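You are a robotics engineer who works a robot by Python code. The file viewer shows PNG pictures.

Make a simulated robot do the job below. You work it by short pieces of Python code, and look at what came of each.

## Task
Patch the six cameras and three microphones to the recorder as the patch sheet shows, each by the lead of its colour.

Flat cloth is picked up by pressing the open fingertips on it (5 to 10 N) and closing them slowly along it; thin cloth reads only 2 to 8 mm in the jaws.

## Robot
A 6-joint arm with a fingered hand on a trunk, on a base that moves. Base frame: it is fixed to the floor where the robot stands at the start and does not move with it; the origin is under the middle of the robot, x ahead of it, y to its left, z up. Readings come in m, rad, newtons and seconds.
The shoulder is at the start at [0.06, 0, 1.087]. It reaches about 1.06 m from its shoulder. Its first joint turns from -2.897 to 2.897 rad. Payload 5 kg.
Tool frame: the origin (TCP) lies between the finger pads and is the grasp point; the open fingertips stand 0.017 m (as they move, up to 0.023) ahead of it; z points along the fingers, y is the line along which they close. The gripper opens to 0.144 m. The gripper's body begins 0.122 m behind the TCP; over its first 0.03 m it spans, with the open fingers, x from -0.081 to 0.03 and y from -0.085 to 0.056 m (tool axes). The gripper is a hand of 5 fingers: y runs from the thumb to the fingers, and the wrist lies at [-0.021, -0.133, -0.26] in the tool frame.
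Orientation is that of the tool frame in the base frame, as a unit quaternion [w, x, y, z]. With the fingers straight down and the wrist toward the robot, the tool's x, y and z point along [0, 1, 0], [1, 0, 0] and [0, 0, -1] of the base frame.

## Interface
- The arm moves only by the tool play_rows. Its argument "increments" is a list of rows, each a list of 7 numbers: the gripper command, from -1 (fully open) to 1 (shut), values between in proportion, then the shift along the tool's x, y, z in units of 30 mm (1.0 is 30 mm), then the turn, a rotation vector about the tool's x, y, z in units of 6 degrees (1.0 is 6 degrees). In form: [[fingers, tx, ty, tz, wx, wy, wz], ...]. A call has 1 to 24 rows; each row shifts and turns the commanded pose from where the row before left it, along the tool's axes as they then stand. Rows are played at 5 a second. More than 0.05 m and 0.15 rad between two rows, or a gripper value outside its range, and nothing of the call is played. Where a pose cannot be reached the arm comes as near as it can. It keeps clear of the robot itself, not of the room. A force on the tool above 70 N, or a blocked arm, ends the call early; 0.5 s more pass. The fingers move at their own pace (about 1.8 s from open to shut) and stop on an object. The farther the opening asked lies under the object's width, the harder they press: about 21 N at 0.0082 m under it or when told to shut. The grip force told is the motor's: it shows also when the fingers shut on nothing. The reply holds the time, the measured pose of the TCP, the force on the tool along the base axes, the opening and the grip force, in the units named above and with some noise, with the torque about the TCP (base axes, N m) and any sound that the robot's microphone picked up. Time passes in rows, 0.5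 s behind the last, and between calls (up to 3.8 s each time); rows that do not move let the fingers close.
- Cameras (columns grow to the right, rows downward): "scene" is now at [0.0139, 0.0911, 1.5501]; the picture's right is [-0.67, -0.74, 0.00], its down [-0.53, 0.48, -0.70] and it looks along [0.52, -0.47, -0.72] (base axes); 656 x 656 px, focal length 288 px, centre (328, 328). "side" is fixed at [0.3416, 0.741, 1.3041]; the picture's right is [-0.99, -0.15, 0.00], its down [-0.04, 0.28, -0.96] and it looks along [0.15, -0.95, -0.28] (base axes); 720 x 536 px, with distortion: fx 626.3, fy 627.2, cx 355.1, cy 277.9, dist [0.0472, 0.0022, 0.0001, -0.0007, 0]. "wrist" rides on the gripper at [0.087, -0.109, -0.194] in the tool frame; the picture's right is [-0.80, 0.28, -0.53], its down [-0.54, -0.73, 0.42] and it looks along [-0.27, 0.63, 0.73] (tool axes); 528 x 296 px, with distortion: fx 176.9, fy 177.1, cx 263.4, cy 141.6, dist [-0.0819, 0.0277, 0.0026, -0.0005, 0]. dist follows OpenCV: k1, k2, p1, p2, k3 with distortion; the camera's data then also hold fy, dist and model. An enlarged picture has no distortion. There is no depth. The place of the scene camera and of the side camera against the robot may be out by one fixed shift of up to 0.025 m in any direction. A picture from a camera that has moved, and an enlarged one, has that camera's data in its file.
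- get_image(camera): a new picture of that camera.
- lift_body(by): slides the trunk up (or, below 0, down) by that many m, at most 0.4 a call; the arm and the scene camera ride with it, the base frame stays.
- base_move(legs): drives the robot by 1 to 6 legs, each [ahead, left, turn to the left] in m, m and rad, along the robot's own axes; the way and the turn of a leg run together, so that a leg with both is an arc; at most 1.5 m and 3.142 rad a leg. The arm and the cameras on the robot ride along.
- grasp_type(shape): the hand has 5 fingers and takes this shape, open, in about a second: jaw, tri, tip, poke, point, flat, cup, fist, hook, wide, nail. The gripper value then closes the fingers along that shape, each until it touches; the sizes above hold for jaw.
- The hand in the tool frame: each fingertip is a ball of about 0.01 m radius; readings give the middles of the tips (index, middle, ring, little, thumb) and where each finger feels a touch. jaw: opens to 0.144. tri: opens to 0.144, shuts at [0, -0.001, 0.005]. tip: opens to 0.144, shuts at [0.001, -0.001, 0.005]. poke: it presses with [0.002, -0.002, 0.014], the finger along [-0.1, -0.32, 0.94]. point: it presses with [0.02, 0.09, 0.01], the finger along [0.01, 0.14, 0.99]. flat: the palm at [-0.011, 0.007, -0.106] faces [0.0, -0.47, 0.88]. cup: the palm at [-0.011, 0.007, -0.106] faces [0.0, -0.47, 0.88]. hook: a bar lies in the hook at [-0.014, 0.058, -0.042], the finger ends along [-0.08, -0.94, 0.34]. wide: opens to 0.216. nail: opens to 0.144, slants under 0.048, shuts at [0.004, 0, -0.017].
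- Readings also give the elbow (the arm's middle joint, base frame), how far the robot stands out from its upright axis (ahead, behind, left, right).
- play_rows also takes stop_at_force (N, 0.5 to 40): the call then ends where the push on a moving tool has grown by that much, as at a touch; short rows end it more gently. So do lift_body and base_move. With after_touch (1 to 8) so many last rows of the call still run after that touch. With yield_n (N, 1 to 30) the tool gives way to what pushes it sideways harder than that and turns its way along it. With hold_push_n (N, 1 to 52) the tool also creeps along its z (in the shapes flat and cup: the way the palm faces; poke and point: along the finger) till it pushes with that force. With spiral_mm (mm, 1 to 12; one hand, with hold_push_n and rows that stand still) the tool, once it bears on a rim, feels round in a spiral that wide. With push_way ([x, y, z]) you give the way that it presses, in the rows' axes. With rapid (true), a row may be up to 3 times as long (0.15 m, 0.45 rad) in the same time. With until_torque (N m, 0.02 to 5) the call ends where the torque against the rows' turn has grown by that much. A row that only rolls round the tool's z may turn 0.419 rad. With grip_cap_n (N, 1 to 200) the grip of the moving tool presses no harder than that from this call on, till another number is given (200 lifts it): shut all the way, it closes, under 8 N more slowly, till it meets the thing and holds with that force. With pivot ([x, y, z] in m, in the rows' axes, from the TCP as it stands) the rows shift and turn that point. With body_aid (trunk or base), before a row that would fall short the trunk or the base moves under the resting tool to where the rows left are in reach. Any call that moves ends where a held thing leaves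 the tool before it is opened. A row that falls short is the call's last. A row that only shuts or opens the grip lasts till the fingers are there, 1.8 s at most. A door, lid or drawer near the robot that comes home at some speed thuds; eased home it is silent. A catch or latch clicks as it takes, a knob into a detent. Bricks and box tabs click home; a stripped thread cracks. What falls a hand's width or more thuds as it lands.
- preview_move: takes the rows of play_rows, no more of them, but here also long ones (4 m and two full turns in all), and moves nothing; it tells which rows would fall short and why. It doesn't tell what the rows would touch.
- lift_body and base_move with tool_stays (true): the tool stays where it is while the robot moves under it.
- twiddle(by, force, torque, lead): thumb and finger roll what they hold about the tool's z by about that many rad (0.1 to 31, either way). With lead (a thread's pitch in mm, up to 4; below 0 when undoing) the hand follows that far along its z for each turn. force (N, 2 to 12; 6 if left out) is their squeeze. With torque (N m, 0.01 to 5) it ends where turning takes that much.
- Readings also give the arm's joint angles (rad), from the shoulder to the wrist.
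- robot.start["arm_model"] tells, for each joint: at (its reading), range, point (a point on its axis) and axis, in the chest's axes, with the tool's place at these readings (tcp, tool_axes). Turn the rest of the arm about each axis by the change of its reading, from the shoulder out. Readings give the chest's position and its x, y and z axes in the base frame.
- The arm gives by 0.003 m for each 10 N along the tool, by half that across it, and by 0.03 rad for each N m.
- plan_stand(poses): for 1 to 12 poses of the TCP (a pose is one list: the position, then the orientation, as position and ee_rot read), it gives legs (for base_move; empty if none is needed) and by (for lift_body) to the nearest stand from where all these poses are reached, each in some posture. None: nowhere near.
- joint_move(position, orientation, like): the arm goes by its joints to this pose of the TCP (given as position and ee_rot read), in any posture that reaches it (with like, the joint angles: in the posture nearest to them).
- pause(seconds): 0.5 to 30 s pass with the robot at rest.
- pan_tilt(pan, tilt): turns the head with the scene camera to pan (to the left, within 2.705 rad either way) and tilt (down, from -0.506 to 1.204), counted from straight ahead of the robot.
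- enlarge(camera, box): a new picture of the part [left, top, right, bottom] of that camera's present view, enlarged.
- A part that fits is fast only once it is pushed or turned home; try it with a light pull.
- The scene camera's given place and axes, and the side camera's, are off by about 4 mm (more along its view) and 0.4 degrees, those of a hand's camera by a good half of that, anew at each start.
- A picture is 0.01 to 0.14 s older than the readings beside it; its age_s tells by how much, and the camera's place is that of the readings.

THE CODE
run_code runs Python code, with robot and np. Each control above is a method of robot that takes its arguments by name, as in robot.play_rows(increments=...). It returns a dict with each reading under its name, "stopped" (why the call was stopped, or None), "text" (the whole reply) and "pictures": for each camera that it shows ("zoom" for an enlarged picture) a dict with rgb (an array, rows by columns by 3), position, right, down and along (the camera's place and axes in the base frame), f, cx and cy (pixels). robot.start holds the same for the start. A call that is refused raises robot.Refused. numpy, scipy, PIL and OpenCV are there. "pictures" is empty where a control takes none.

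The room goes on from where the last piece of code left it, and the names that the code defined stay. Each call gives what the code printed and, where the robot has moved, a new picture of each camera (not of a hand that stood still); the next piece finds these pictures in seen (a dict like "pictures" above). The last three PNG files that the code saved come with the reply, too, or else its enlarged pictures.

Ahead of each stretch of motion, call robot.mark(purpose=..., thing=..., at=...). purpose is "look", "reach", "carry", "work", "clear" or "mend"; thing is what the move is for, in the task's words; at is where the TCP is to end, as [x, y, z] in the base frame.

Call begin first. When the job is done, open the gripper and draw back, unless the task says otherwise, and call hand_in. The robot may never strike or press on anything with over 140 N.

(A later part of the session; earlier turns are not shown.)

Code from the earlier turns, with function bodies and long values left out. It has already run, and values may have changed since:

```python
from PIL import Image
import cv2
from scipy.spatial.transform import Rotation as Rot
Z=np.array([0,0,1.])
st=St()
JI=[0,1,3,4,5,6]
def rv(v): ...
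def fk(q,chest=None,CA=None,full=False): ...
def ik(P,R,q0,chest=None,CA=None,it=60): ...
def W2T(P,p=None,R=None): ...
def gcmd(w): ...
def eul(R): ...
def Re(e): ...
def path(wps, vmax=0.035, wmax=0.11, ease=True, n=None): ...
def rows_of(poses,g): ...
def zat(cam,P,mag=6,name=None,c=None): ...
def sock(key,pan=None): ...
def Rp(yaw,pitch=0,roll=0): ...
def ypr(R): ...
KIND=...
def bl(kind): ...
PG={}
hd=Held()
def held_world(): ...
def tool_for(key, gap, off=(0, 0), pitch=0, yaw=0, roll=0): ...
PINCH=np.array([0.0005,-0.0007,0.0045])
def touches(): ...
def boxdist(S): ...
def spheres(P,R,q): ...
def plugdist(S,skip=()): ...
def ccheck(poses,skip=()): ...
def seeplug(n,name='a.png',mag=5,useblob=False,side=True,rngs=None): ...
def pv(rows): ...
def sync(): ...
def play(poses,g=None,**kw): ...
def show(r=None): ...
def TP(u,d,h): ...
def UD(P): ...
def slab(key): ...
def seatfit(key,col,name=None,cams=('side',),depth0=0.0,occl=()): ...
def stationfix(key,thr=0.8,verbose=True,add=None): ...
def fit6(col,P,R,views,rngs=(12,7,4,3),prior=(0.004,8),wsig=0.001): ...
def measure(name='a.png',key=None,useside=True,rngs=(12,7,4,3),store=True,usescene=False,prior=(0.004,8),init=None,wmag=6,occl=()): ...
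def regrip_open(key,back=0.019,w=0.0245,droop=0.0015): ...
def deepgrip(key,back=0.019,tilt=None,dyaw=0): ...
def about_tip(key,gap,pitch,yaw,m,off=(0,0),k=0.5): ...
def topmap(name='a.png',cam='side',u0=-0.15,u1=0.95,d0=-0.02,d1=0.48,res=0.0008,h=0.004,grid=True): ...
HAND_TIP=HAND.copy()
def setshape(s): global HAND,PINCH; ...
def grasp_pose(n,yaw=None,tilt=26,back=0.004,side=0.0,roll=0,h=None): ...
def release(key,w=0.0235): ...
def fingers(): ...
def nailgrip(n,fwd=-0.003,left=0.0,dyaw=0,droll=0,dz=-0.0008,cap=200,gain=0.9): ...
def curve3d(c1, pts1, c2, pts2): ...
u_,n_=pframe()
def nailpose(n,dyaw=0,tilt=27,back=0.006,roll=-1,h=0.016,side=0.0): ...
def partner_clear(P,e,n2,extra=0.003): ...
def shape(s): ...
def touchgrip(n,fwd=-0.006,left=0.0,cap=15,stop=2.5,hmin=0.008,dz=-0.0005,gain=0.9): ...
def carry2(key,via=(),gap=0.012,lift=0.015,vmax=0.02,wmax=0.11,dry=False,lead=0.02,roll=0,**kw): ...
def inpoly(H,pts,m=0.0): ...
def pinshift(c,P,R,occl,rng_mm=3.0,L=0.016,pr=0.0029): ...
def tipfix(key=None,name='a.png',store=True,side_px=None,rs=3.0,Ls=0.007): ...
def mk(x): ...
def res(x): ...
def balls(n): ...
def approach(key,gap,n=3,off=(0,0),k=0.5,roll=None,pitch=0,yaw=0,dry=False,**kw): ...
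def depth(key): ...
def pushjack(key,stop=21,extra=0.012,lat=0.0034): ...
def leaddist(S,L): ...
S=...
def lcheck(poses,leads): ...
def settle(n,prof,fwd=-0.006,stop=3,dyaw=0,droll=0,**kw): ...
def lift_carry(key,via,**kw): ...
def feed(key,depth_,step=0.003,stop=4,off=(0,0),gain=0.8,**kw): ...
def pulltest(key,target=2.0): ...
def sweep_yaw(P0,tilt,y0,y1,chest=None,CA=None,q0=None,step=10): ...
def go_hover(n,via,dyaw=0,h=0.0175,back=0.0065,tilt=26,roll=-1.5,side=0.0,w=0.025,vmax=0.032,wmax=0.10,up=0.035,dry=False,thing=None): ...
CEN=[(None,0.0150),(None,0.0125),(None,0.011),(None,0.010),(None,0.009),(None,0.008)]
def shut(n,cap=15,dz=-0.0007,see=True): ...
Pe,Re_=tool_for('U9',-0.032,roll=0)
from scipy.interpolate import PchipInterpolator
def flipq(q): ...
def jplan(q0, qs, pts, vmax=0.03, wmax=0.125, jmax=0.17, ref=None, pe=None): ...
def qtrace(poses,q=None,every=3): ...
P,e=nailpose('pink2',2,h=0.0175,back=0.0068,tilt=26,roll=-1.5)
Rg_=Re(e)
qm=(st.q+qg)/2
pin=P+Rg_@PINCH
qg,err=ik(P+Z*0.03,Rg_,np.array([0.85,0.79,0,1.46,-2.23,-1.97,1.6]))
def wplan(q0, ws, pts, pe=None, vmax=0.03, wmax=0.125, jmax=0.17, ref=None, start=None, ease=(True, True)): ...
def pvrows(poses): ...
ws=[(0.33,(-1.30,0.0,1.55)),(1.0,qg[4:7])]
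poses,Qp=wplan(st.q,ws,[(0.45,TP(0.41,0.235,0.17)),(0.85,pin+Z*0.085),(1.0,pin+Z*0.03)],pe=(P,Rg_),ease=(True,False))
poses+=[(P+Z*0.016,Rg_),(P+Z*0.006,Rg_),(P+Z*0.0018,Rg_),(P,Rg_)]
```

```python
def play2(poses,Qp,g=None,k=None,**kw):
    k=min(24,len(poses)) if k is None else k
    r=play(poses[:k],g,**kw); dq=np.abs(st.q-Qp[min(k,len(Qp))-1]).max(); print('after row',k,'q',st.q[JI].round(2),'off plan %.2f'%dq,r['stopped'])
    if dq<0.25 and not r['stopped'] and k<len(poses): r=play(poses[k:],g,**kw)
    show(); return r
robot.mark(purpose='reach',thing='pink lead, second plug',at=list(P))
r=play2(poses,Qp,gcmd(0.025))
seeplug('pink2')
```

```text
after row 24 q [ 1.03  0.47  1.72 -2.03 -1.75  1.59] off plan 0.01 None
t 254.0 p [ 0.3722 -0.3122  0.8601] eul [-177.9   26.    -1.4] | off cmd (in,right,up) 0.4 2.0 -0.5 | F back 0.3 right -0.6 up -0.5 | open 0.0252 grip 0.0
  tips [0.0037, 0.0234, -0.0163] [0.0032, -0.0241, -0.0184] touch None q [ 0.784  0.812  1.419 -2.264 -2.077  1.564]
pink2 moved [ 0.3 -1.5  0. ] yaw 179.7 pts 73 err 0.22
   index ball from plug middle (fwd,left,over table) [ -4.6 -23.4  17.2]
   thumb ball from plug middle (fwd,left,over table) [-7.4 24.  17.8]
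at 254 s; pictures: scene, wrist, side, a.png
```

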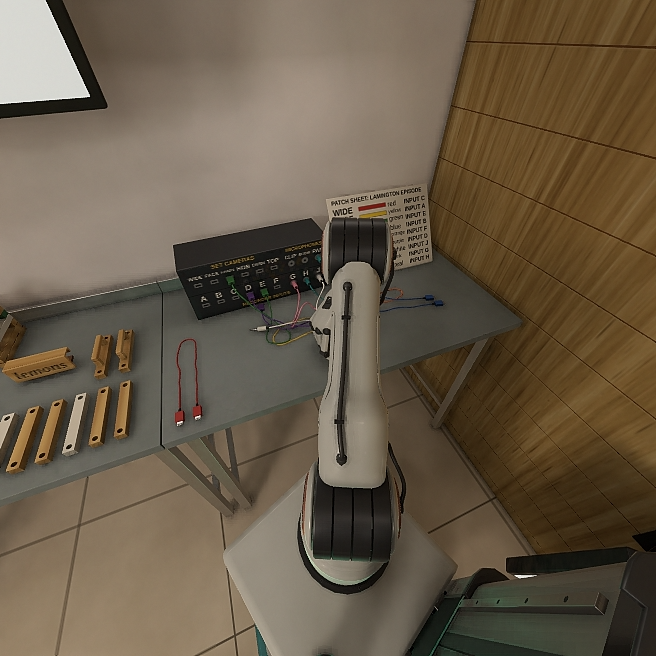

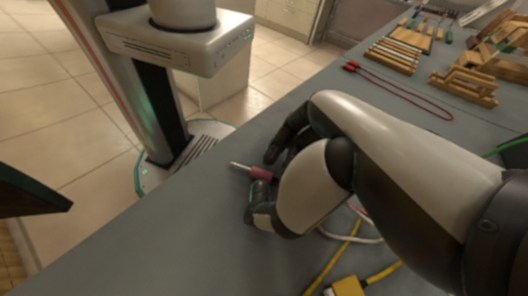

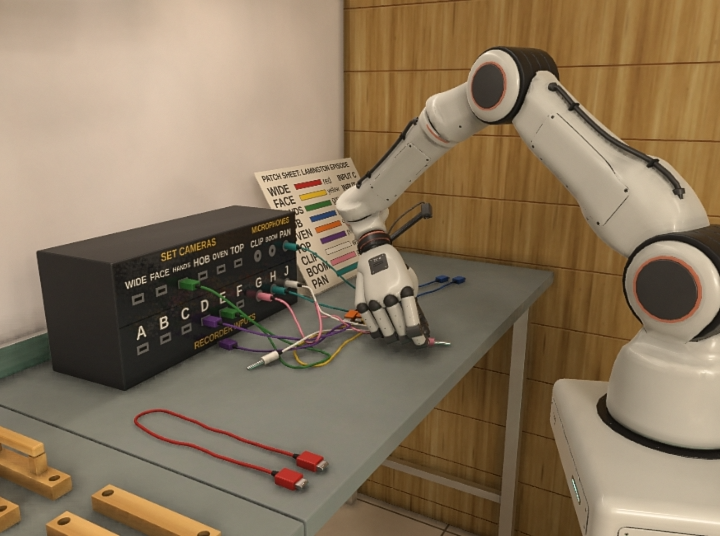

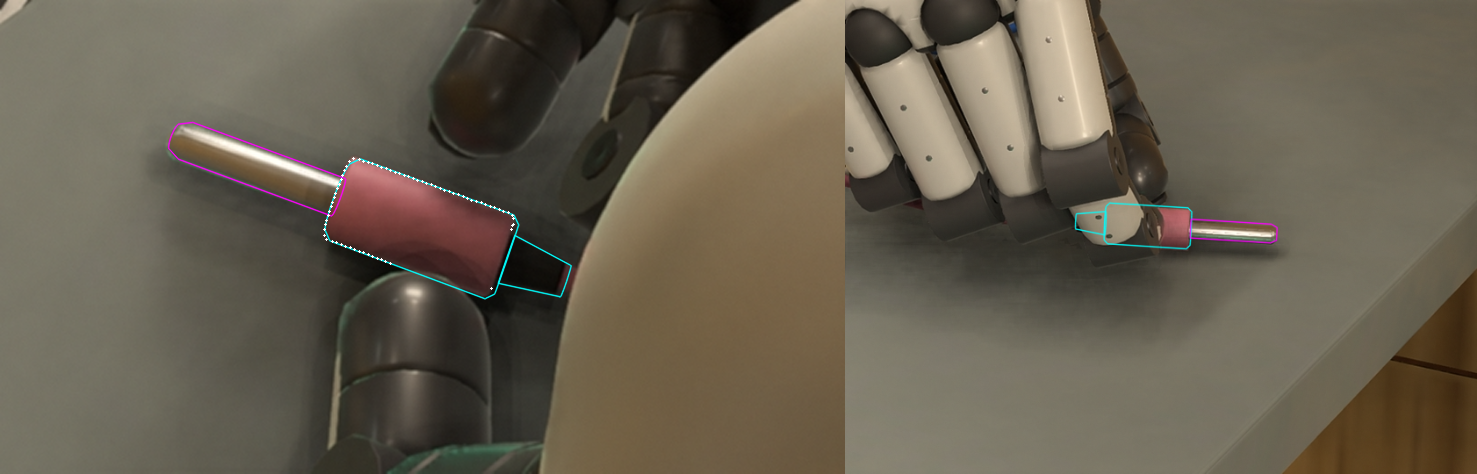

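```python
r=settle('pink2',CEN,fwd=-0.0075,stop=3)
assert np.mean([b[2] for b in balls('pink2')])<0.0135
shut('pink2',dz=-0.001)
Pe,Re_=tool_for('U8',-0.032,roll=0); q_,_=ik(Pe,Re_,np.array([0.5,0.54,0,1.53,-1.15,0.88,1.93])); S=spheres(Pe,Re_,q_); print(eul(Re_).round(1),boxdist(S).min(),plugdist(S).min())
```

```text
STOPPED: stopped in row 4: the force on the tool changed by as much as was asked; the commanded pose now lies on the ro
t 255.4 p [ 0.3728 -0.3124  0.8548] eul [-177.9   25.9   -1.4] | off cmd (in,right,up) -0.6 1.5 -0.2 | F back -0.7 right 0.2 up 1.3 | open 0.0252 grip 0.0
  tips [0.0037, 0.0234, -0.0163] [0.0032, -0.0241, -0.0184] touch [None, None, None, None, [-0.0048, -0.027, -0.0072]] q [ 0.78   0.817  1.417 -2.267 -2.065  1.559]
balls [[-5.1, -23.2, 11.9], [-8.0, 24.2, 12.5]]
t 257.1 p [ 0.3747 -0.3104  0.8545] eul [-177.9   25.9   -1.4] | off cmd (in,right,up) 0.5 -1.0 0.5 | F back 0.1 right 0.3 up 1.7 | open 0.0061 grip 6.6
  tips [0.0051, 0.0109, -0.0155] [0.0029, -0.0169, -0.0193] touch [[0.0038, 0.0048, -0.0137], None, None, None, [0.0022, -0.01, -0.0152]] q [ 0.778  0.82   1.415 -2.265 -2.065  1.559]
Traceback (most recent call last):
  File "code148", line 3, in <module>
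    shut('pink2',dz=-0.001)
    ~~~~^^^^^^^^^^^^^^^^^^^
  File "code138", line 7, in shut
    if see: seeplug(n)
            ~~~~~~~^^^
  File "code39", line 14, in seeplug
    P,yaw,E,e=fit1(c,col,Pc+Rp(yaw)@[bl(kind)/2,0,0],yaw,rngs or (12,7,4,3),th+ix); Pc2=P-Rp(yaw)@[bl(kind)/2,0,0]
    ^^^^^^^^^
TypeError: cannot unpack non-iterable NoneType object
at 257 s; pictures: scene, wrist, side, 1448_zoom.png
```

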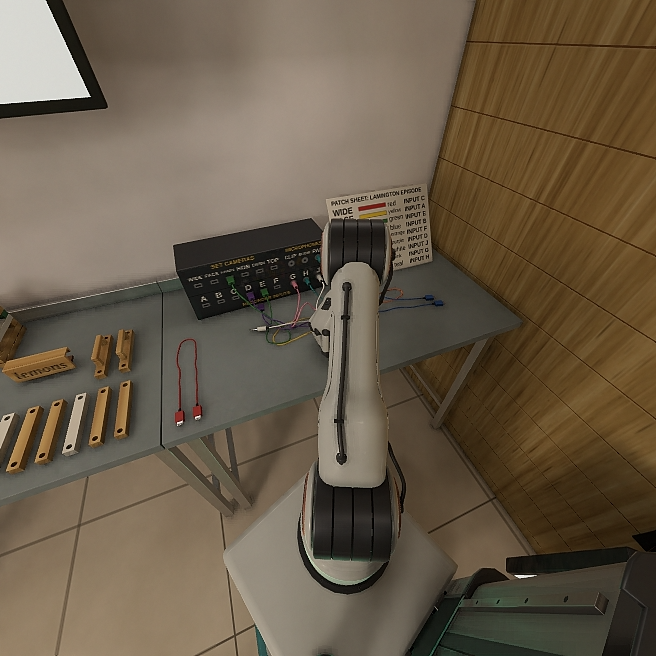

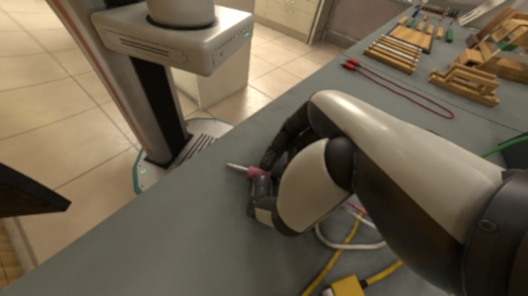

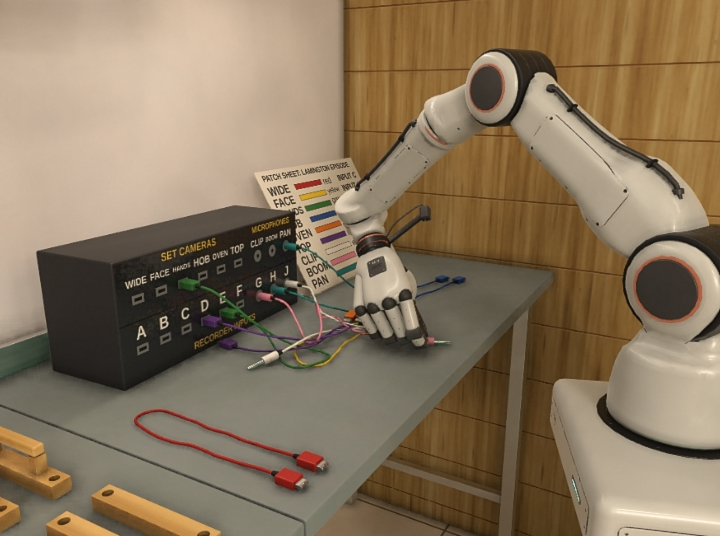

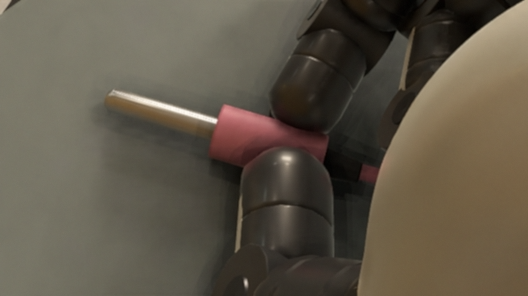

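```python
def wrap(a): return (a+180)%360-180
def shut(n,cap=15,dz=-0.001,see=True,rows=5):
    pose=(st.cp+Z*dz,st.cR); r=play([pose]*rows,1,grip_cap_n=cap); show(); aftershut(n,see)
def aftershut(n,see=True):
    hd.col=n[:-1]; k=KIND[hd.col]; Pc,y=PG[n]; R=Rp(y); bi,bt=balls(n)
    y2=y+0.6*wrap(eul(st.R)[0]+2-y); PG[n]=[Pc+R@[0,(bi[1]+bt[1])/2-0.002,0],y2]
    if see: seeplug(n)
    Pc,y=PG[n]; R=Rp(y); P=Pc+R@[bl(k)/2,0,0]; hd.p=W2T(P); hd.R=st.R.T@R; touches(); print('plug in tool',(hd.p*1000).round(1))
PG['pink2'][1]=181; aftershut('pink2')
QSOCK=np.array([0.5,0.54,0,1.53,-1.15,0.88,1.93])
def flip_carry(key,mid,gap=0.012,roll=0,s0=0.68,q5=-1.35,q7=1.65,lift=0.05,lead=0.025,pitch=0):
    Pt,Rt=tool_for(key,gap,roll=roll,pitch=pitch); P1=Pt-n_*lead; qg,err=ik(P1,Rt,QSOCK); p0=st.cp.copy()
    pre=[(p0+Z*0.004,st.cR),(p0+Z*0.011,st.cR)]; q0,_=ik(pre[-1][0],st.cR,st.q); pin0=pre[-1][0]+st.cR@PINCH
    poses,Qp=wplan(q0,[(s0,(q5,0.0,q7)),(1.0,qg[4:7])],[(0.15,pin0+Z*lift)]+list(mid)+[(1.0,P1+Rt@PINCH)],pe=(P1,Rt),start=pre[-1],ease=(False,False))
    poses=pre+poses+[(P1+n_*lead*s,Rt) for s in (0.5,0.85,1.0)]; Qp=np.r_[[q0,q0],Qp,[qg]*3]
    return poses,Qp
poses,Qp=flip_carry('U8',[(0.5,TP(0.39,0.275,0.125)),(0.78,TP(0.385,0.185,0.145))],pitch=-4)
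print(len(poses)); qq=qtrace(poses,every=3); ccheck(poses)
```

```text
pink2 moved [ 2.3 -2.   0. ] yaw 182.7 pts 47 err 0.26
   index ball from plug middle (fwd,left,over table) [ -4.2 -13.8  11.2]
   thumb ball from plug middle (fwd,left,over table) [-7.2 14.1 13.1]
 finger 0 in plug frame: touch [-18.9  -7.8   1.9] ball [-18.7 -13.8   4.2]
 finger 4 in plug frame: touch [-20.7   7.1   2.2] ball [-21.7  14.1   6.1]
plug in tool [19.9 -3.4 -4. ]
34
0 [ 0.384  0.329 -0.002] [-178.   26.   -1.] [ 0.78  0.81  1.41 -2.26 -2.08  1.57]
3 [0.382 0.328 0.019] [169.  21.  -1.] [ 0.86  0.72  1.5  -2.18 -1.97  1.58]
6 [0.381 0.326 0.041] [149.  15.  -3.] [ 0.99  0.58  1.65 -2.08 -1.78  1.58]
9 [0.381 0.324 0.058] [128.  12.  -5.] [ 1.09  0.44  1.84 -1.97 -1.57  1.58]
12 [0.382 0.318 0.073] [108.  11.  -8.] [ 1.16  0.29  2.03 -1.85 -1.34  1.59]
15 [0.385 0.304 0.088] [ 87.  11. -10.] [ 1.17  0.13  2.21 -1.73 -1.07  1.59]
18 [0.389 0.282 0.103] [ 66.  11. -12.] [ 1.09 -0.02  2.36 -1.58 -0.71  1.61]
21 [0.39  0.245 0.118] [ 45.  12. -12.] [ 0.89 -0.1   2.4  -1.42 -0.24  1.64]
24 [0.387 0.189 0.128] [23. 15. -9.] [ 0.65 -0.    2.25 -1.29  0.25  1.69]
27 [0.387 0.138 0.128] [ 2. 18. -4.] [ 0.52  0.16  2.04 -1.21  0.61  1.81]
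30 [0.391 0.083 0.126] [-20.  22.   0.] [ 0.45  0.37  1.76 -1.16  0.94  1.94]
33 [0.391 0.058 0.126] [-20.  22.   0.] [ 0.44  0.43  1.66 -1.14  0.97  1.9 ]
33 [0.391 0.058 0.126] [-20.  22.   0.] [ 0.44  0.43  1.66 -1.14  0.97  1.9 ]
rows 34, box 51 mm (row 33, ball 0), plugs 19 mm (row 33, ball 11), table 5, joint step 0.18, ik err 0.0001, q [ 0.44  0.43  0.    1.66 -1.14  0.97  1.9 ]
at 257 s; pictures: a.png
```

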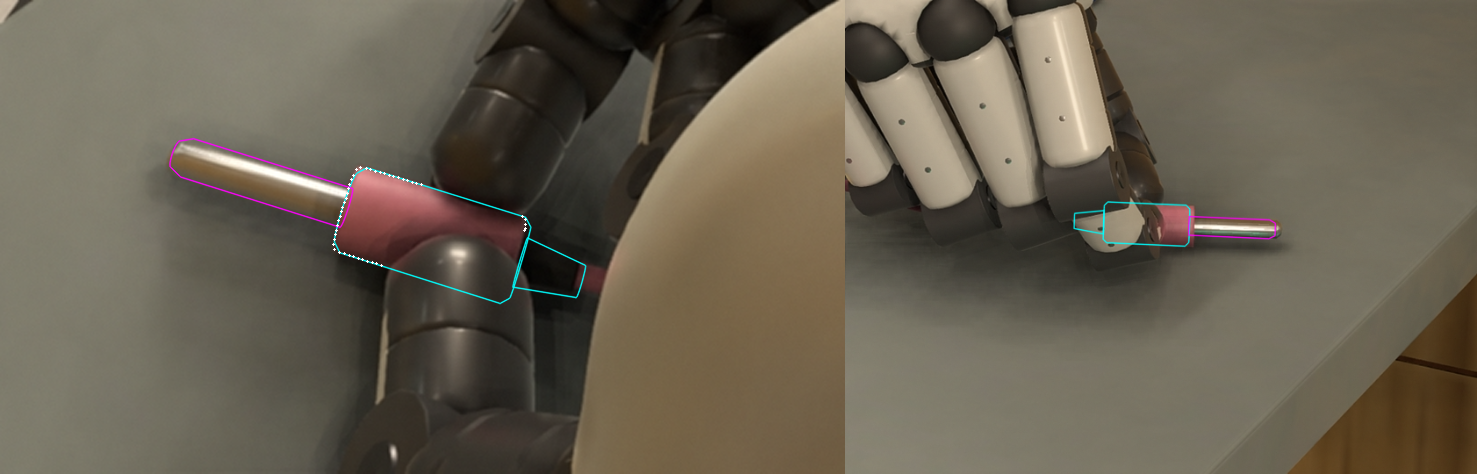

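```python
robot.mark(purpose='carry',thing='pink lead, second plug to BOOM',at=list(poses[-1][0]))
r=play(poses[:10]); print(st.q[JI].round(2),Qp[9][JI].round(2),st.r['opening'])
t=pvrows(poses[10:]); print(t)
if t.startswith('every') and not r['stopped']:
    r=play(poses[10:]); show()
    hd.R=st.R.T@(Rp(ypr(held_world()[1])[0],0,0))
    measure('b.png',key='U8',prior=(0.002,4)); tipfix('U8'); touches()
```

```text
[ 1.09  0.44  1.83 -1.96 -1.57  1.59] [ 1.09  0.44  1.84 -1.97 -1.57  1.58] 0.0042
every row is in reach
t 265.6 p [ 0.6293 -0.4064  0.9853] eul [-20.   22.2  -0.2] | off cmd (in,right,up) 1.2 -0.7 -0.3 | F back 1.4 right 0.2 up 0.5 | open 0.0042 grip 7.3
  tips [0.0047, 0.011, -0.0149] [0.004, -0.0161, -0.0177] touch [[0.0039, 0.0042, -0.0126], None, None, None, [0.0028, -0.0076, -0.0123]] q [ 0.445  0.431  1.667 -1.152  0.963  1.913]
station fix [-0.3  1.2 -0.3  0.8 -0.9 -1.5] ['L6', 'U6', 'U7'] []
plug in tool [21.  -2.3 -5.1] ypr in grip [0.8 6.5 0.1] pts [55, 15] err mm 0.07 wrist shift [ 0.1 -0.   0.1]
tip vs U8: right 0.5 up 4.1 gap 10.2 mm | yaw -0.3 pitch 1.7 roll -0.0
tip shift wrist [-0.2  0.1] side [-0.4  0.7] score 0.084 miss 0.4 mm
tip vs U8: right 0.8 up 3.3 gap 9.9 mm | yaw -0.7 pitch 0.8 roll -0.0
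 finger 0 in plug frame: touch [-19.   -6.2   1.2] ball [-19.2 -13.    3.6]
 finger 4 in plug frame: touch [-19.9   5.6   0.5] ball [-20.6  14.1   5.9]
at 266 s; pictures: scene, wrist, side, b.png, a.png
```

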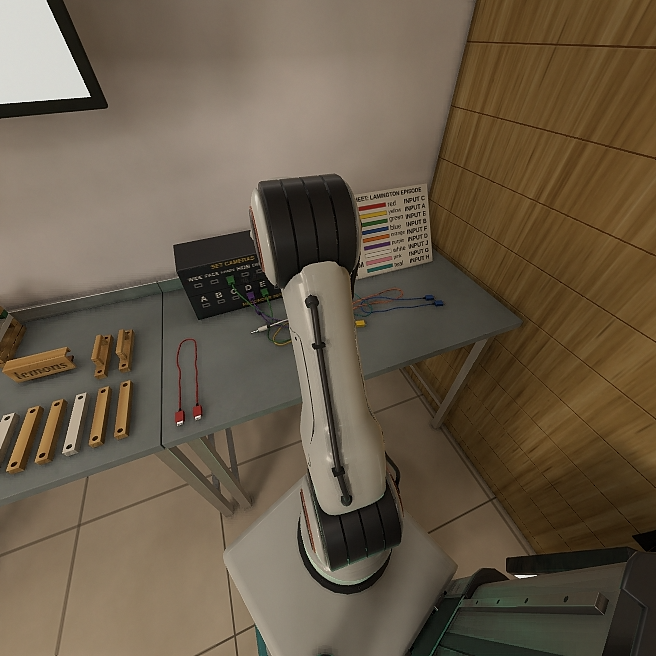

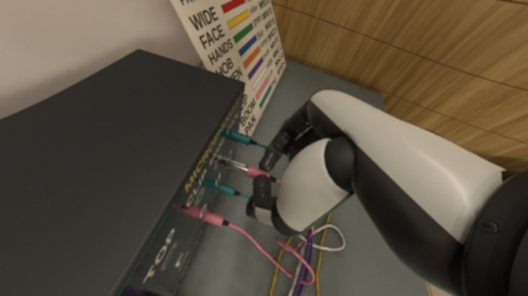

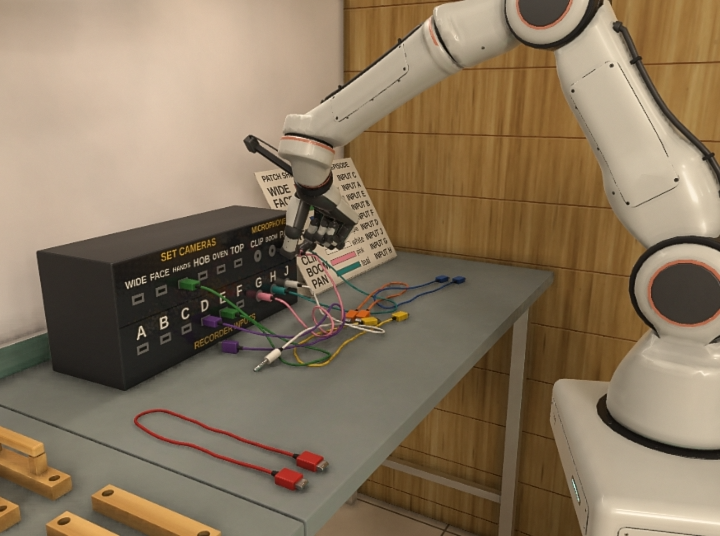

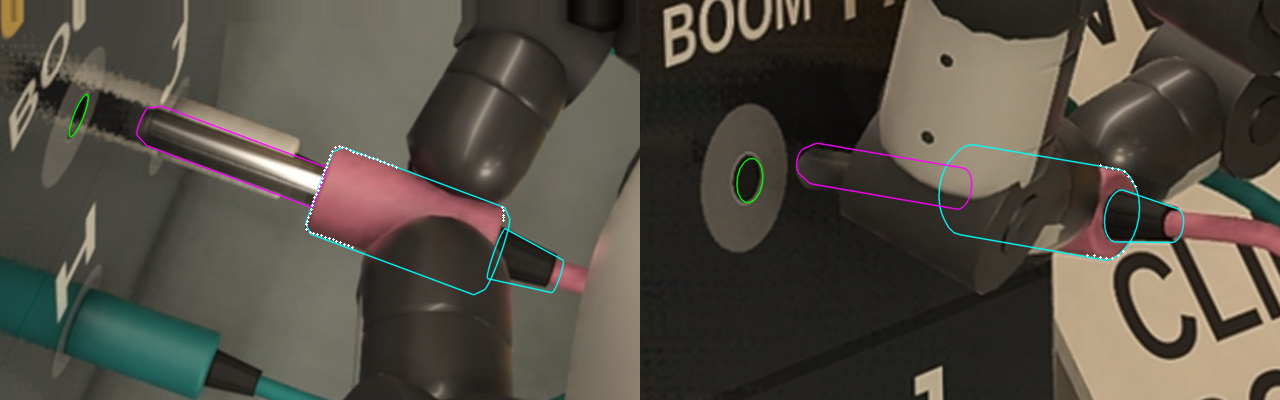

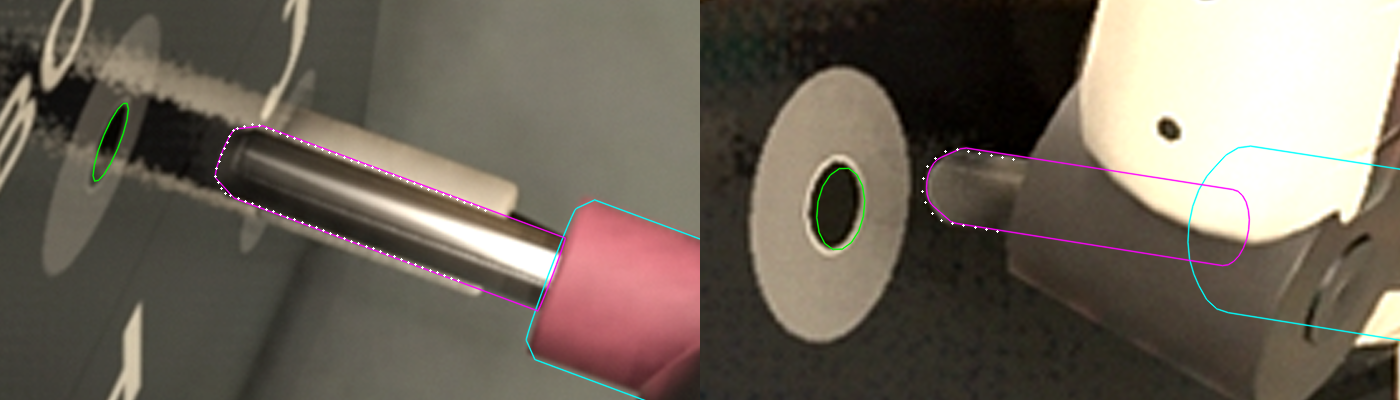

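```python
approach('U8',0.004,pitch=0.5,roll=-1,off=(-0.0003,0.0003))
measure('b.png',key='U8',prior=(0.001,2)); tipfix('U8',Ls=0.009,rs=1.5); touches()
```

```text
seated: [-19.   21.8  -1.2] rows 1, box 8 mm (row 0, ball 0), plugs -2 mm (row 0, ball 12), table 130, joint step 0.16, ik err 0.0000, q [ 0.43  0.54  0.    1.51 -1.15  1.01  1.86]
t 266.5 p [ 0.6352 -0.4067  0.9838] eul [-19.2  21.6  -1.1] | off cmd (in,right,up) 0.5 -1.6 1.0 | F back -0.0 right -0.2 up -0.2 | open 0.0042 grip 6.7
  tips [0.0047, 0.011, -0.0149] [0.004, -0.0161, -0.0177] touch [[0.0046, 0.0045, -0.0127], None, None, None, [0.0035, -0.0081, -0.0128]] q [ 0.438  0.452  1.644 -1.166  0.976  1.904]
station fix [-0.1  0.4 -0.4  0.9  0.1 -1. ] ['U6', 'U7'] []
plug in tool [21.2 -2.2 -4. ] ypr in grip [ 1.5  7.6 -0.1] pts [57, 17] err mm 0.07 wrist shift [0.2 0.1 0.1]
tip vs U8: right -1.9 up 1.6 gap 3.8 mm | yaw 0.9 pitch 2.1 roll -1.0
tip shift wrist [-0.1 -0.1] side [-0.   0.9] score 0.050 miss 0.2 mm
tip vs U8: right -1.3 up 0.5 gap 3.5 mm | yaw 0.2 pitch 1.0 roll -1.0
 finger 0 in plug frame: touch [-19.   -6.1   2.8] ball [-19.8 -12.6   4.9]
 finger 4 in plug frame: touch [-19.9   6.5   2.5] ball [-21.   14.5   7.3]
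at 267 s; pictures: scene, wrist, side, b.png, a.png
```

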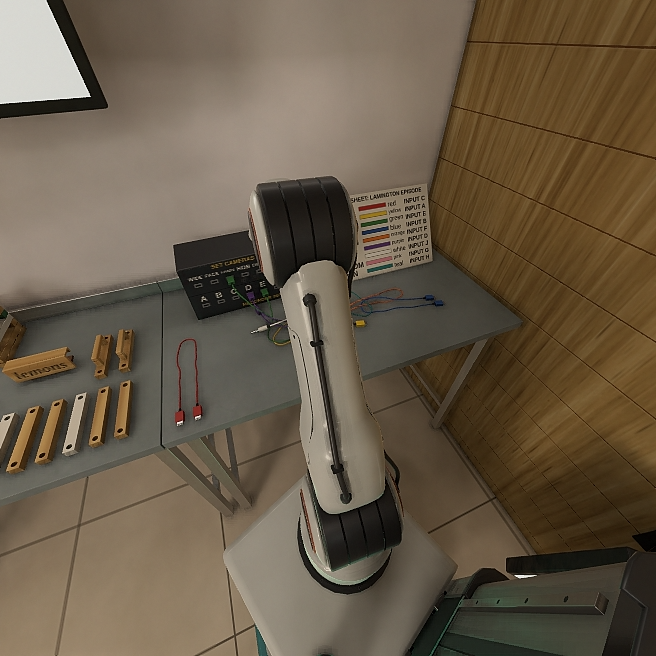

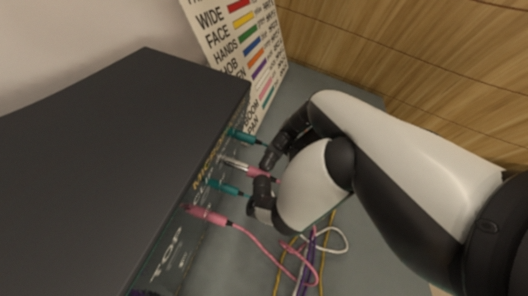

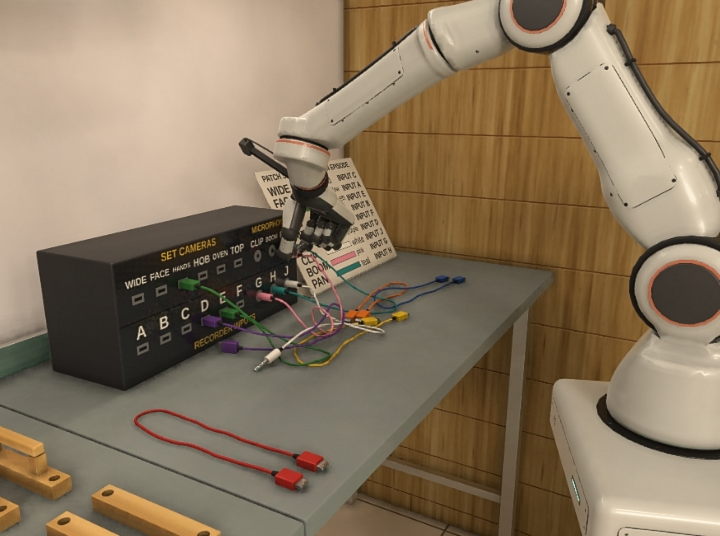

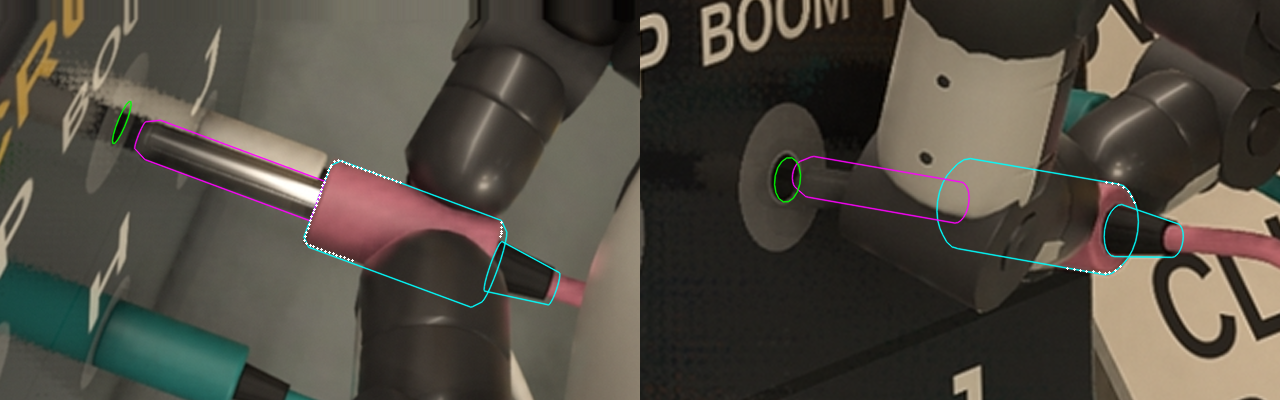

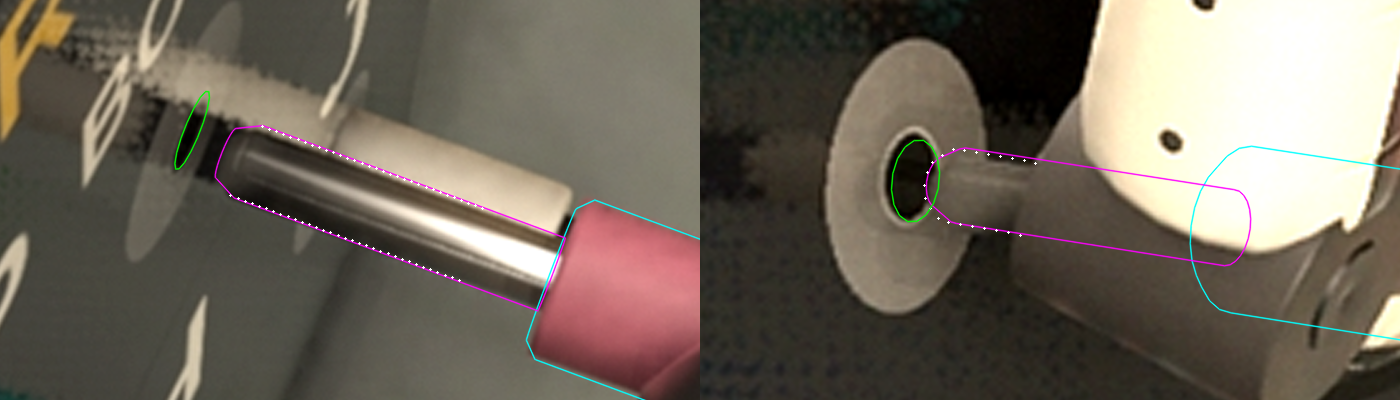

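```python
robot.mark(purpose='work',thing='pink plug into BOOM',at=list(st.p+n_*0.032))
r=feed('U8',0.009,stop=4,gain=0.85,off=(-0.0003,0.0003)); show(); print('depth',depth('U8'))
if depth('U8')>0.005: r=pushjack('U8')
z1=zat('side',sock('U8')-n_*0.02,6); Image.fromarray(z1['rgb']).save('b.png')
```

```text
t 268.2 p [ 0.6436 -0.4132  0.9835] eul [-19.3  21.6  -0.9] | off cmd (in,right,up) -2.0 1.0 0.9 | F back 0.5 right -1.0 up -0.4 | open 0.0044 grip 6.6
  tips [0.0047, 0.011, -0.0149] [0.004, -0.0161, -0.0177] touch [[0.0043, 0.0039, -0.0141], None, None, None, [0.006, -0.0075, -0.0118]] q [ 0.44   0.478  1.602 -1.157  0.984  1.881]
depth 0.0065206184870977455
HEARD snap
STOPPED: stopped in row 8: the force on the tool changed by as much as was asked; the commanded pose now lies on the ro
t 270.6 p [ 0.671  -0.4194  0.984 ] eul [-19.2  21.8  -1.1] | off cmd (in,right,up) -1.0 1.4 1.3 | F back 3.3 right 2.0 up 3.2 | open 0.0035 grip 21.0
  tips [0.0047, 0.011, -0.0149] [0.001, -0.0152, -0.0183] touch [[0.002, 0.0036, -0.0109], None, None, None, [-0.0015, -0.0069, -0.0118]] q [ 0.429  0.548  1.496 -1.145  1.021  1.847]
depth by hand 34.4
at 271 s; pictures: scene, wrist, side, b.png
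```

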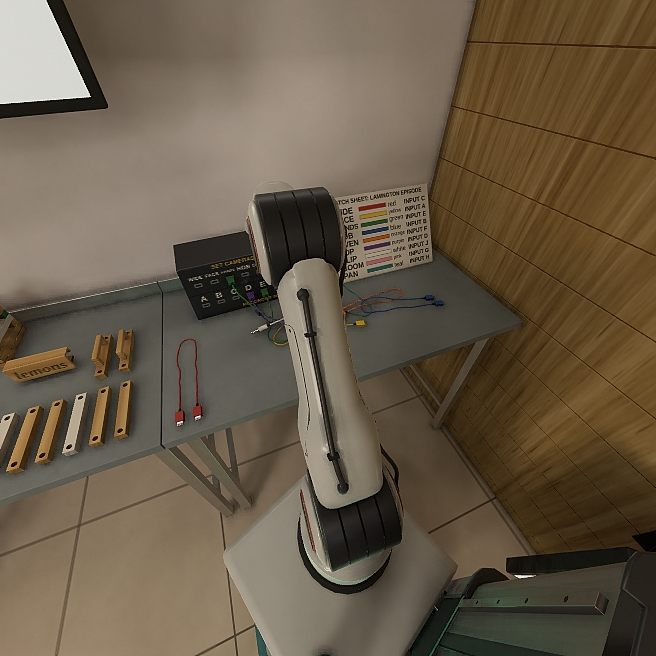

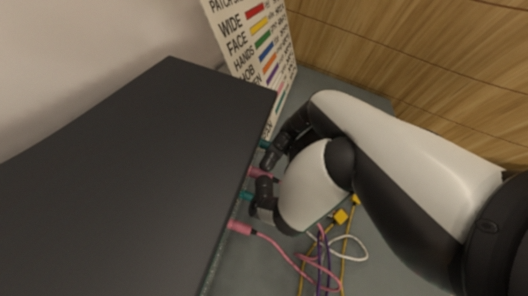

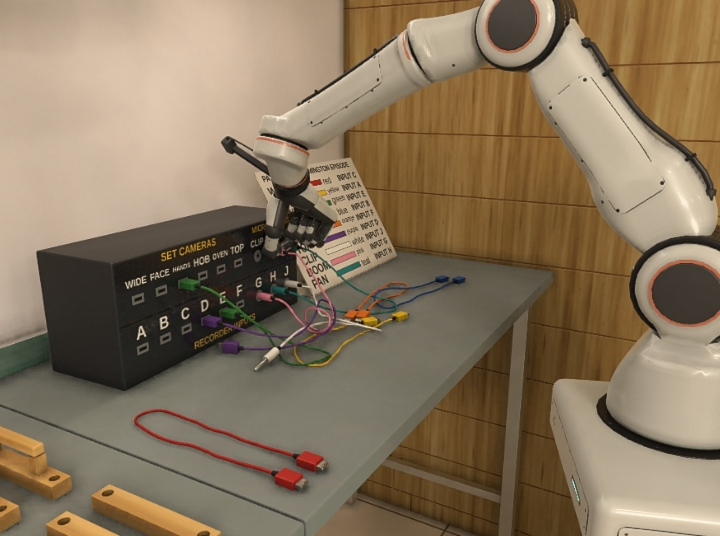

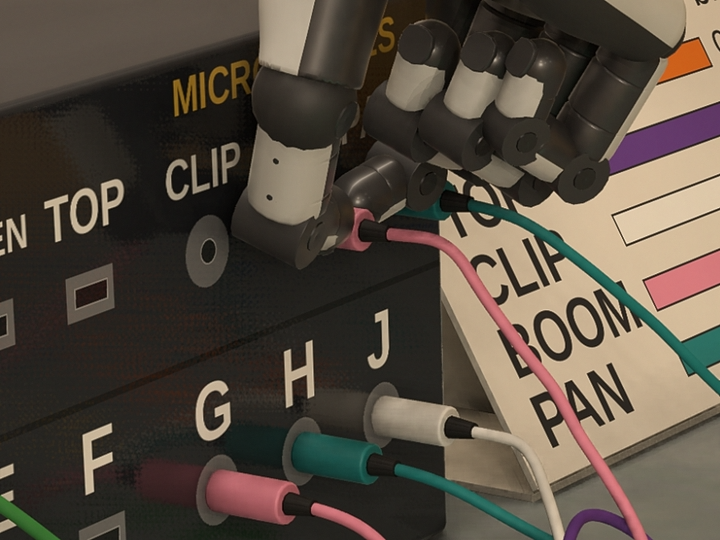

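```python
r=pulltest('U8',1.5)
st.cp=st.cp-u_*0.0015
r=release('U8',0.020)
e0=eul(st.cR); p=st.cp
poses=path([(p+Z*0.012-n_*0.002-u_*0.001,e0),(p+Z*0.032-n_*0.014,e0),(TP(0.375,0.12,0.175),[-19,22,0])],vmax=0.03)
ccheck(poses); r=play(poses); show()
z0=zat('wrist',TP(0.36,0.17,0.0),2.2); Image.fromarray(cv2.resize(z0['rgb'],None,fx=2.4,fy=2.4,interpolation=cv2.INTER_CUBIC)).save('a.png')
z1=zat('side',TP(0.33,0.15,0.04),3.2); Image.fromarray(cv2.resize(z1['rgb'],None,fx=1.8,fy=1.8,interpolation=cv2.INTER_CUBIC)).save('b.png')
topmap('c.png')
```

```text
t 271.8 p [ 0.6708 -0.4192  0.984 ] eul [-19.4  21.7  -1.1] | off cmd (in,right,up) 0.8 0.1 0.9 | F back -1.2 right 2.7 up 1.9 | open 0.0035 grip 21.2
  tips [0.0047, 0.011, -0.0149] [0.0022, -0.0154, -0.0174] touch [[0.0033, 0.0043, -0.0118], None, None, None, [0.0, -0.0071, -0.0125]] q [ 0.429  0.546  1.496 -1.145  1.021  1.845]
rows 7, box 9 mm (row 0, ball 0), plugs 7 mm (row 0, ball 10), table 140, joint step 0.09, ik err 0.0001, q [ 0.44  0.2   0.    1.85 -1.13  0.99  1.85]
t 275.2 p [ 0.5725 -0.3722  1.0361] eul [-19.   22.5  -0.1] | off cmd (in,right,up) -1.6 1.6 1.4 | F back 0.5 right 0.7 up -1.1 | open 0.0221 grip 0.1
  tips [0.004, 0.0221, -0.0153] [0.0029, -0.021, -0.0184] touch None q [ 0.435  0.201  1.855 -1.129  0.983  1.861]
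at 275 s; pictures: scene, wrist, side, a.png, b.png, c.png
```

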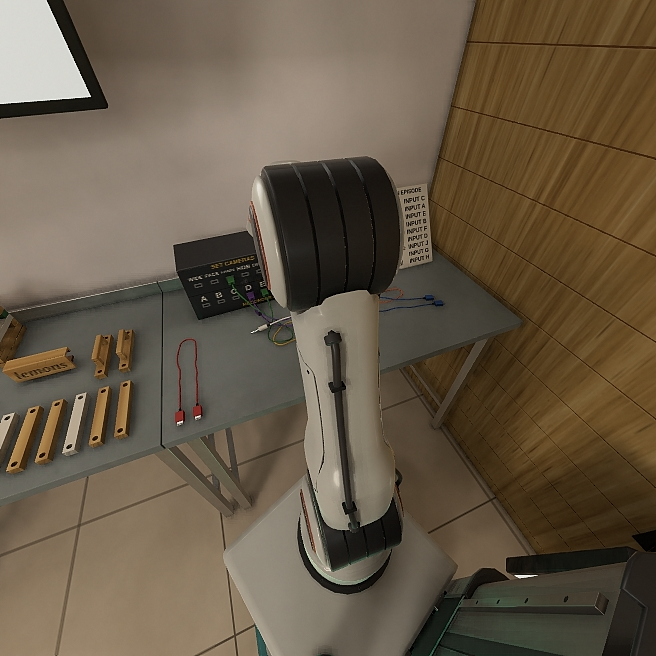

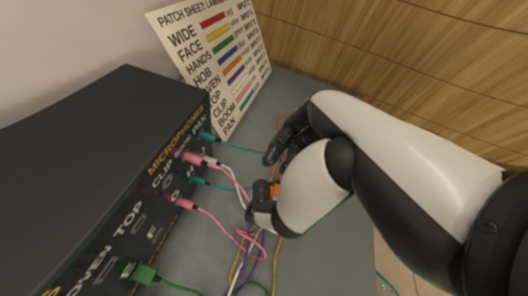

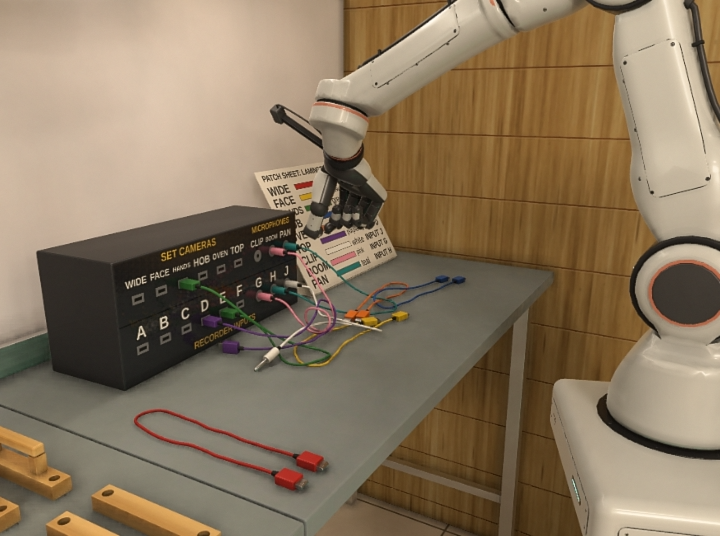

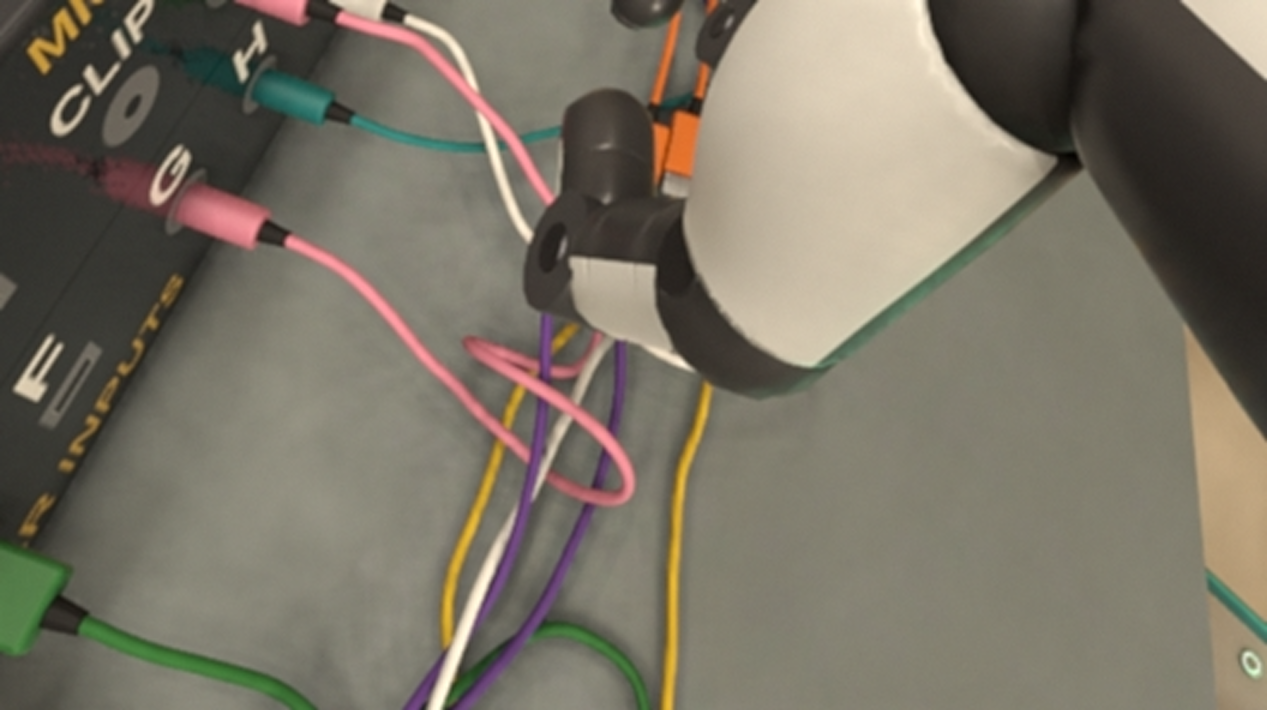

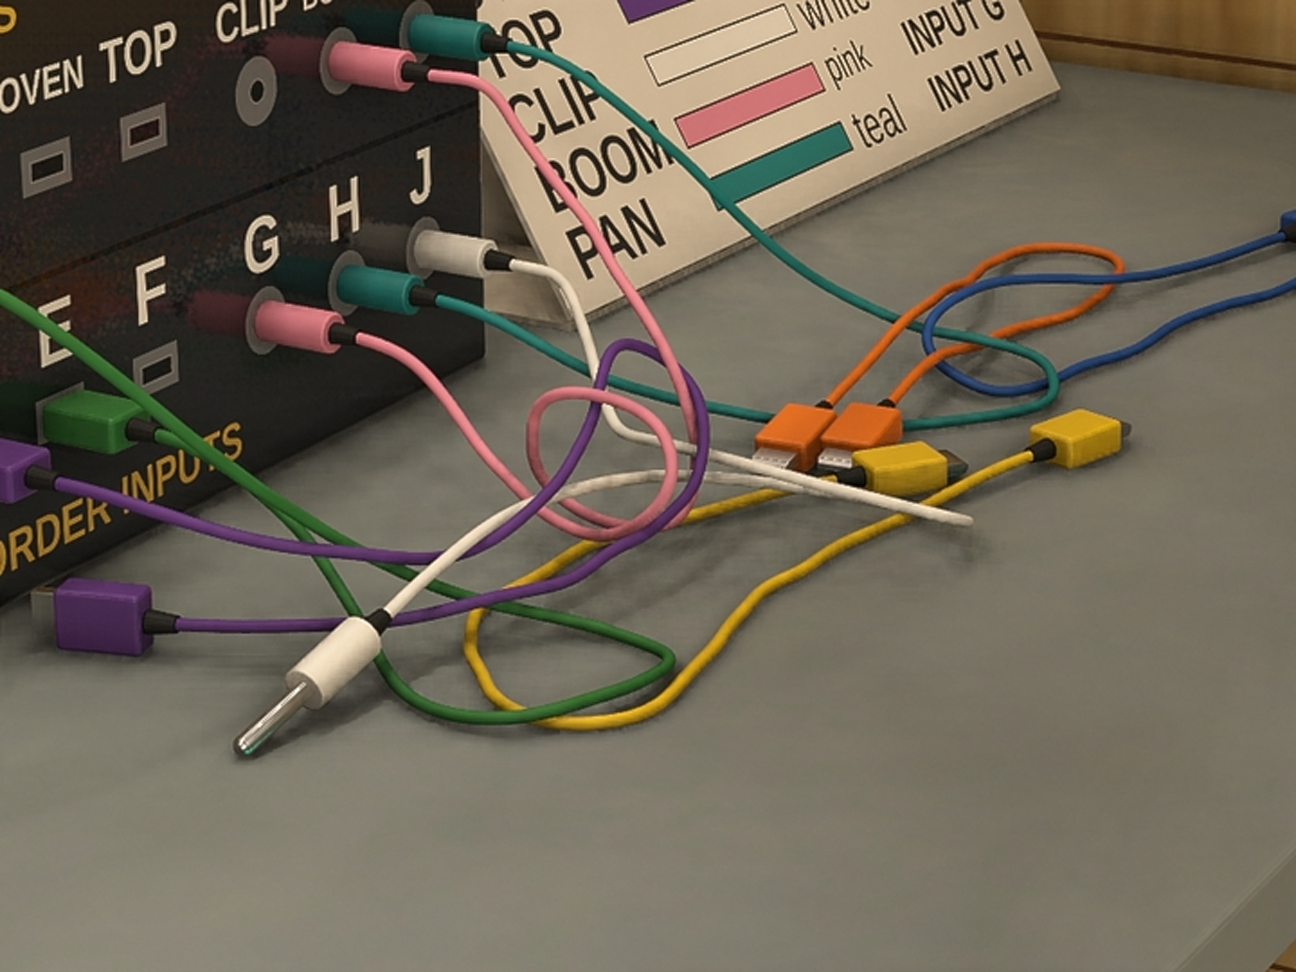

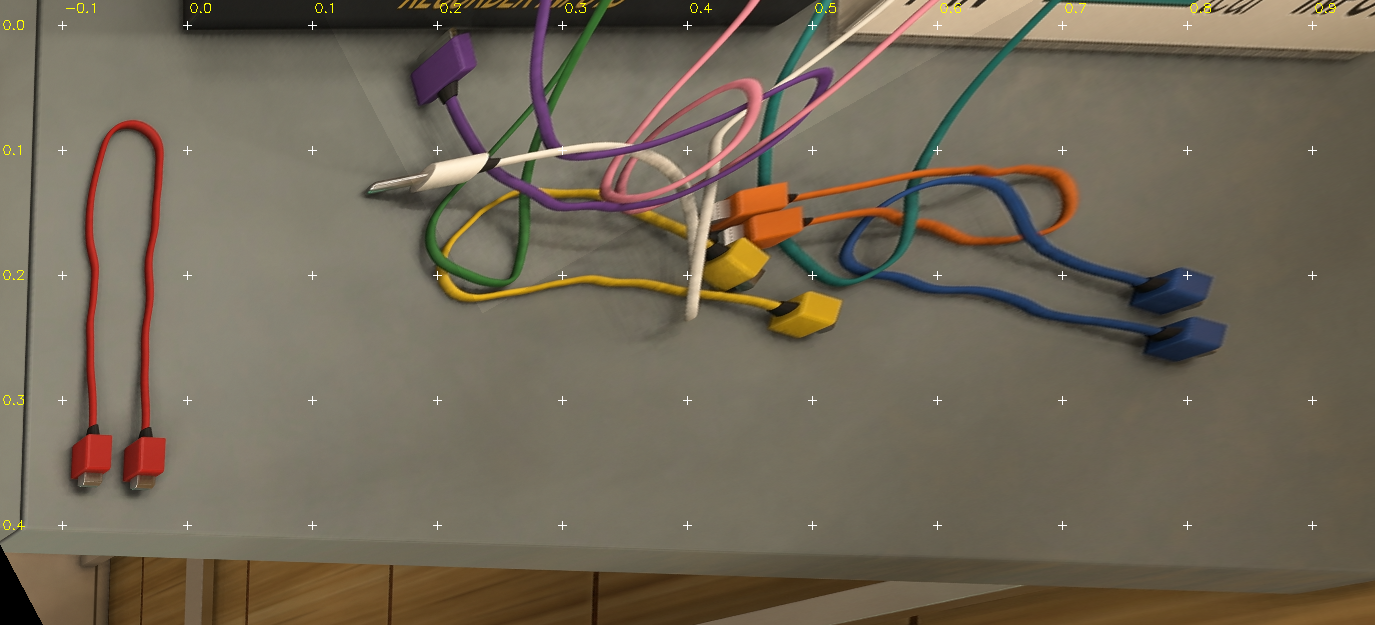

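```python
robot.mark(purpose='reach',thing='yellow lead, to draw it clear of the orange plugs',at=list(TP(0.405,0.16,0.015)))
shape('tip')
z0=zat('wrist',TP(0.44,0.17,0.0),4); Image.fromarray(cv2.resize(z0['rgb'],None,fx=2.4,fy=2.4,interpolation=cv2.INTER_CUBIC)).save('a.png')
z1=zat('side',TP(0.44,0.17,0.02),6); Image.fromarray(cv2.resize(z1['rgb'],None,fx=1.8,fy=1.8,interpolation=cv2.INTER_CUBIC)).save('b.png')
print(np.round(HAND_TIP*1000,0)[:32])
```

```text
[[   0.  -24.    4.   11.]
 [   0.  -28.  -10.   14.]
 [   0.  -35.  -24.   16.]
 [   0.  -38.  -40.   14.]
 [   1.  -40.  -56.   15.]
 [   2.  -42.  -72.   16.]
 [   5.  -40.  -90.   20.]
 [   7.  -38. -108.   21.]
 [   8.  -36. -125.   22.]
 [   0.   22.    5.   10.]
 [   0.   28.   -4.   12.]
 [   0.   36.  -13.   13.]
 [   2.   45.  -28.   12.]
 [   4.   55.  -45.   15.]
 [   6.   50.  -65.   13.]
 [   8.   45.  -82.   14.]
 [  10.   40. -100.   16.]
 [ -14.   12.  -45.   13.]
 [ -14.   30.  -46.   14.]
 [ -14.   48.  -46.   14.]
 [ -37.    0.  -58.   13.]
 [ -38.   20.  -56.   14.]
 [ -40.   40.  -55.   14.]
 [ -56.   -8.  -69.   13.]
 [ -61.    7.  -66.   14.]
 [ -66.   22.  -63.   14.]
 [ -62.   15.  -90.   18.]
 [ -58.   -3. -110.   22.]
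 [ -55.  -20. -130.   26.]
 [ -20.    0. -125.   35.]
 [ -20.  -25. -138.   36.]
 [ -21.  -50. -150.   36.]]
at 277 s; pictures: scene, wrist, side, a.png, b.png
```

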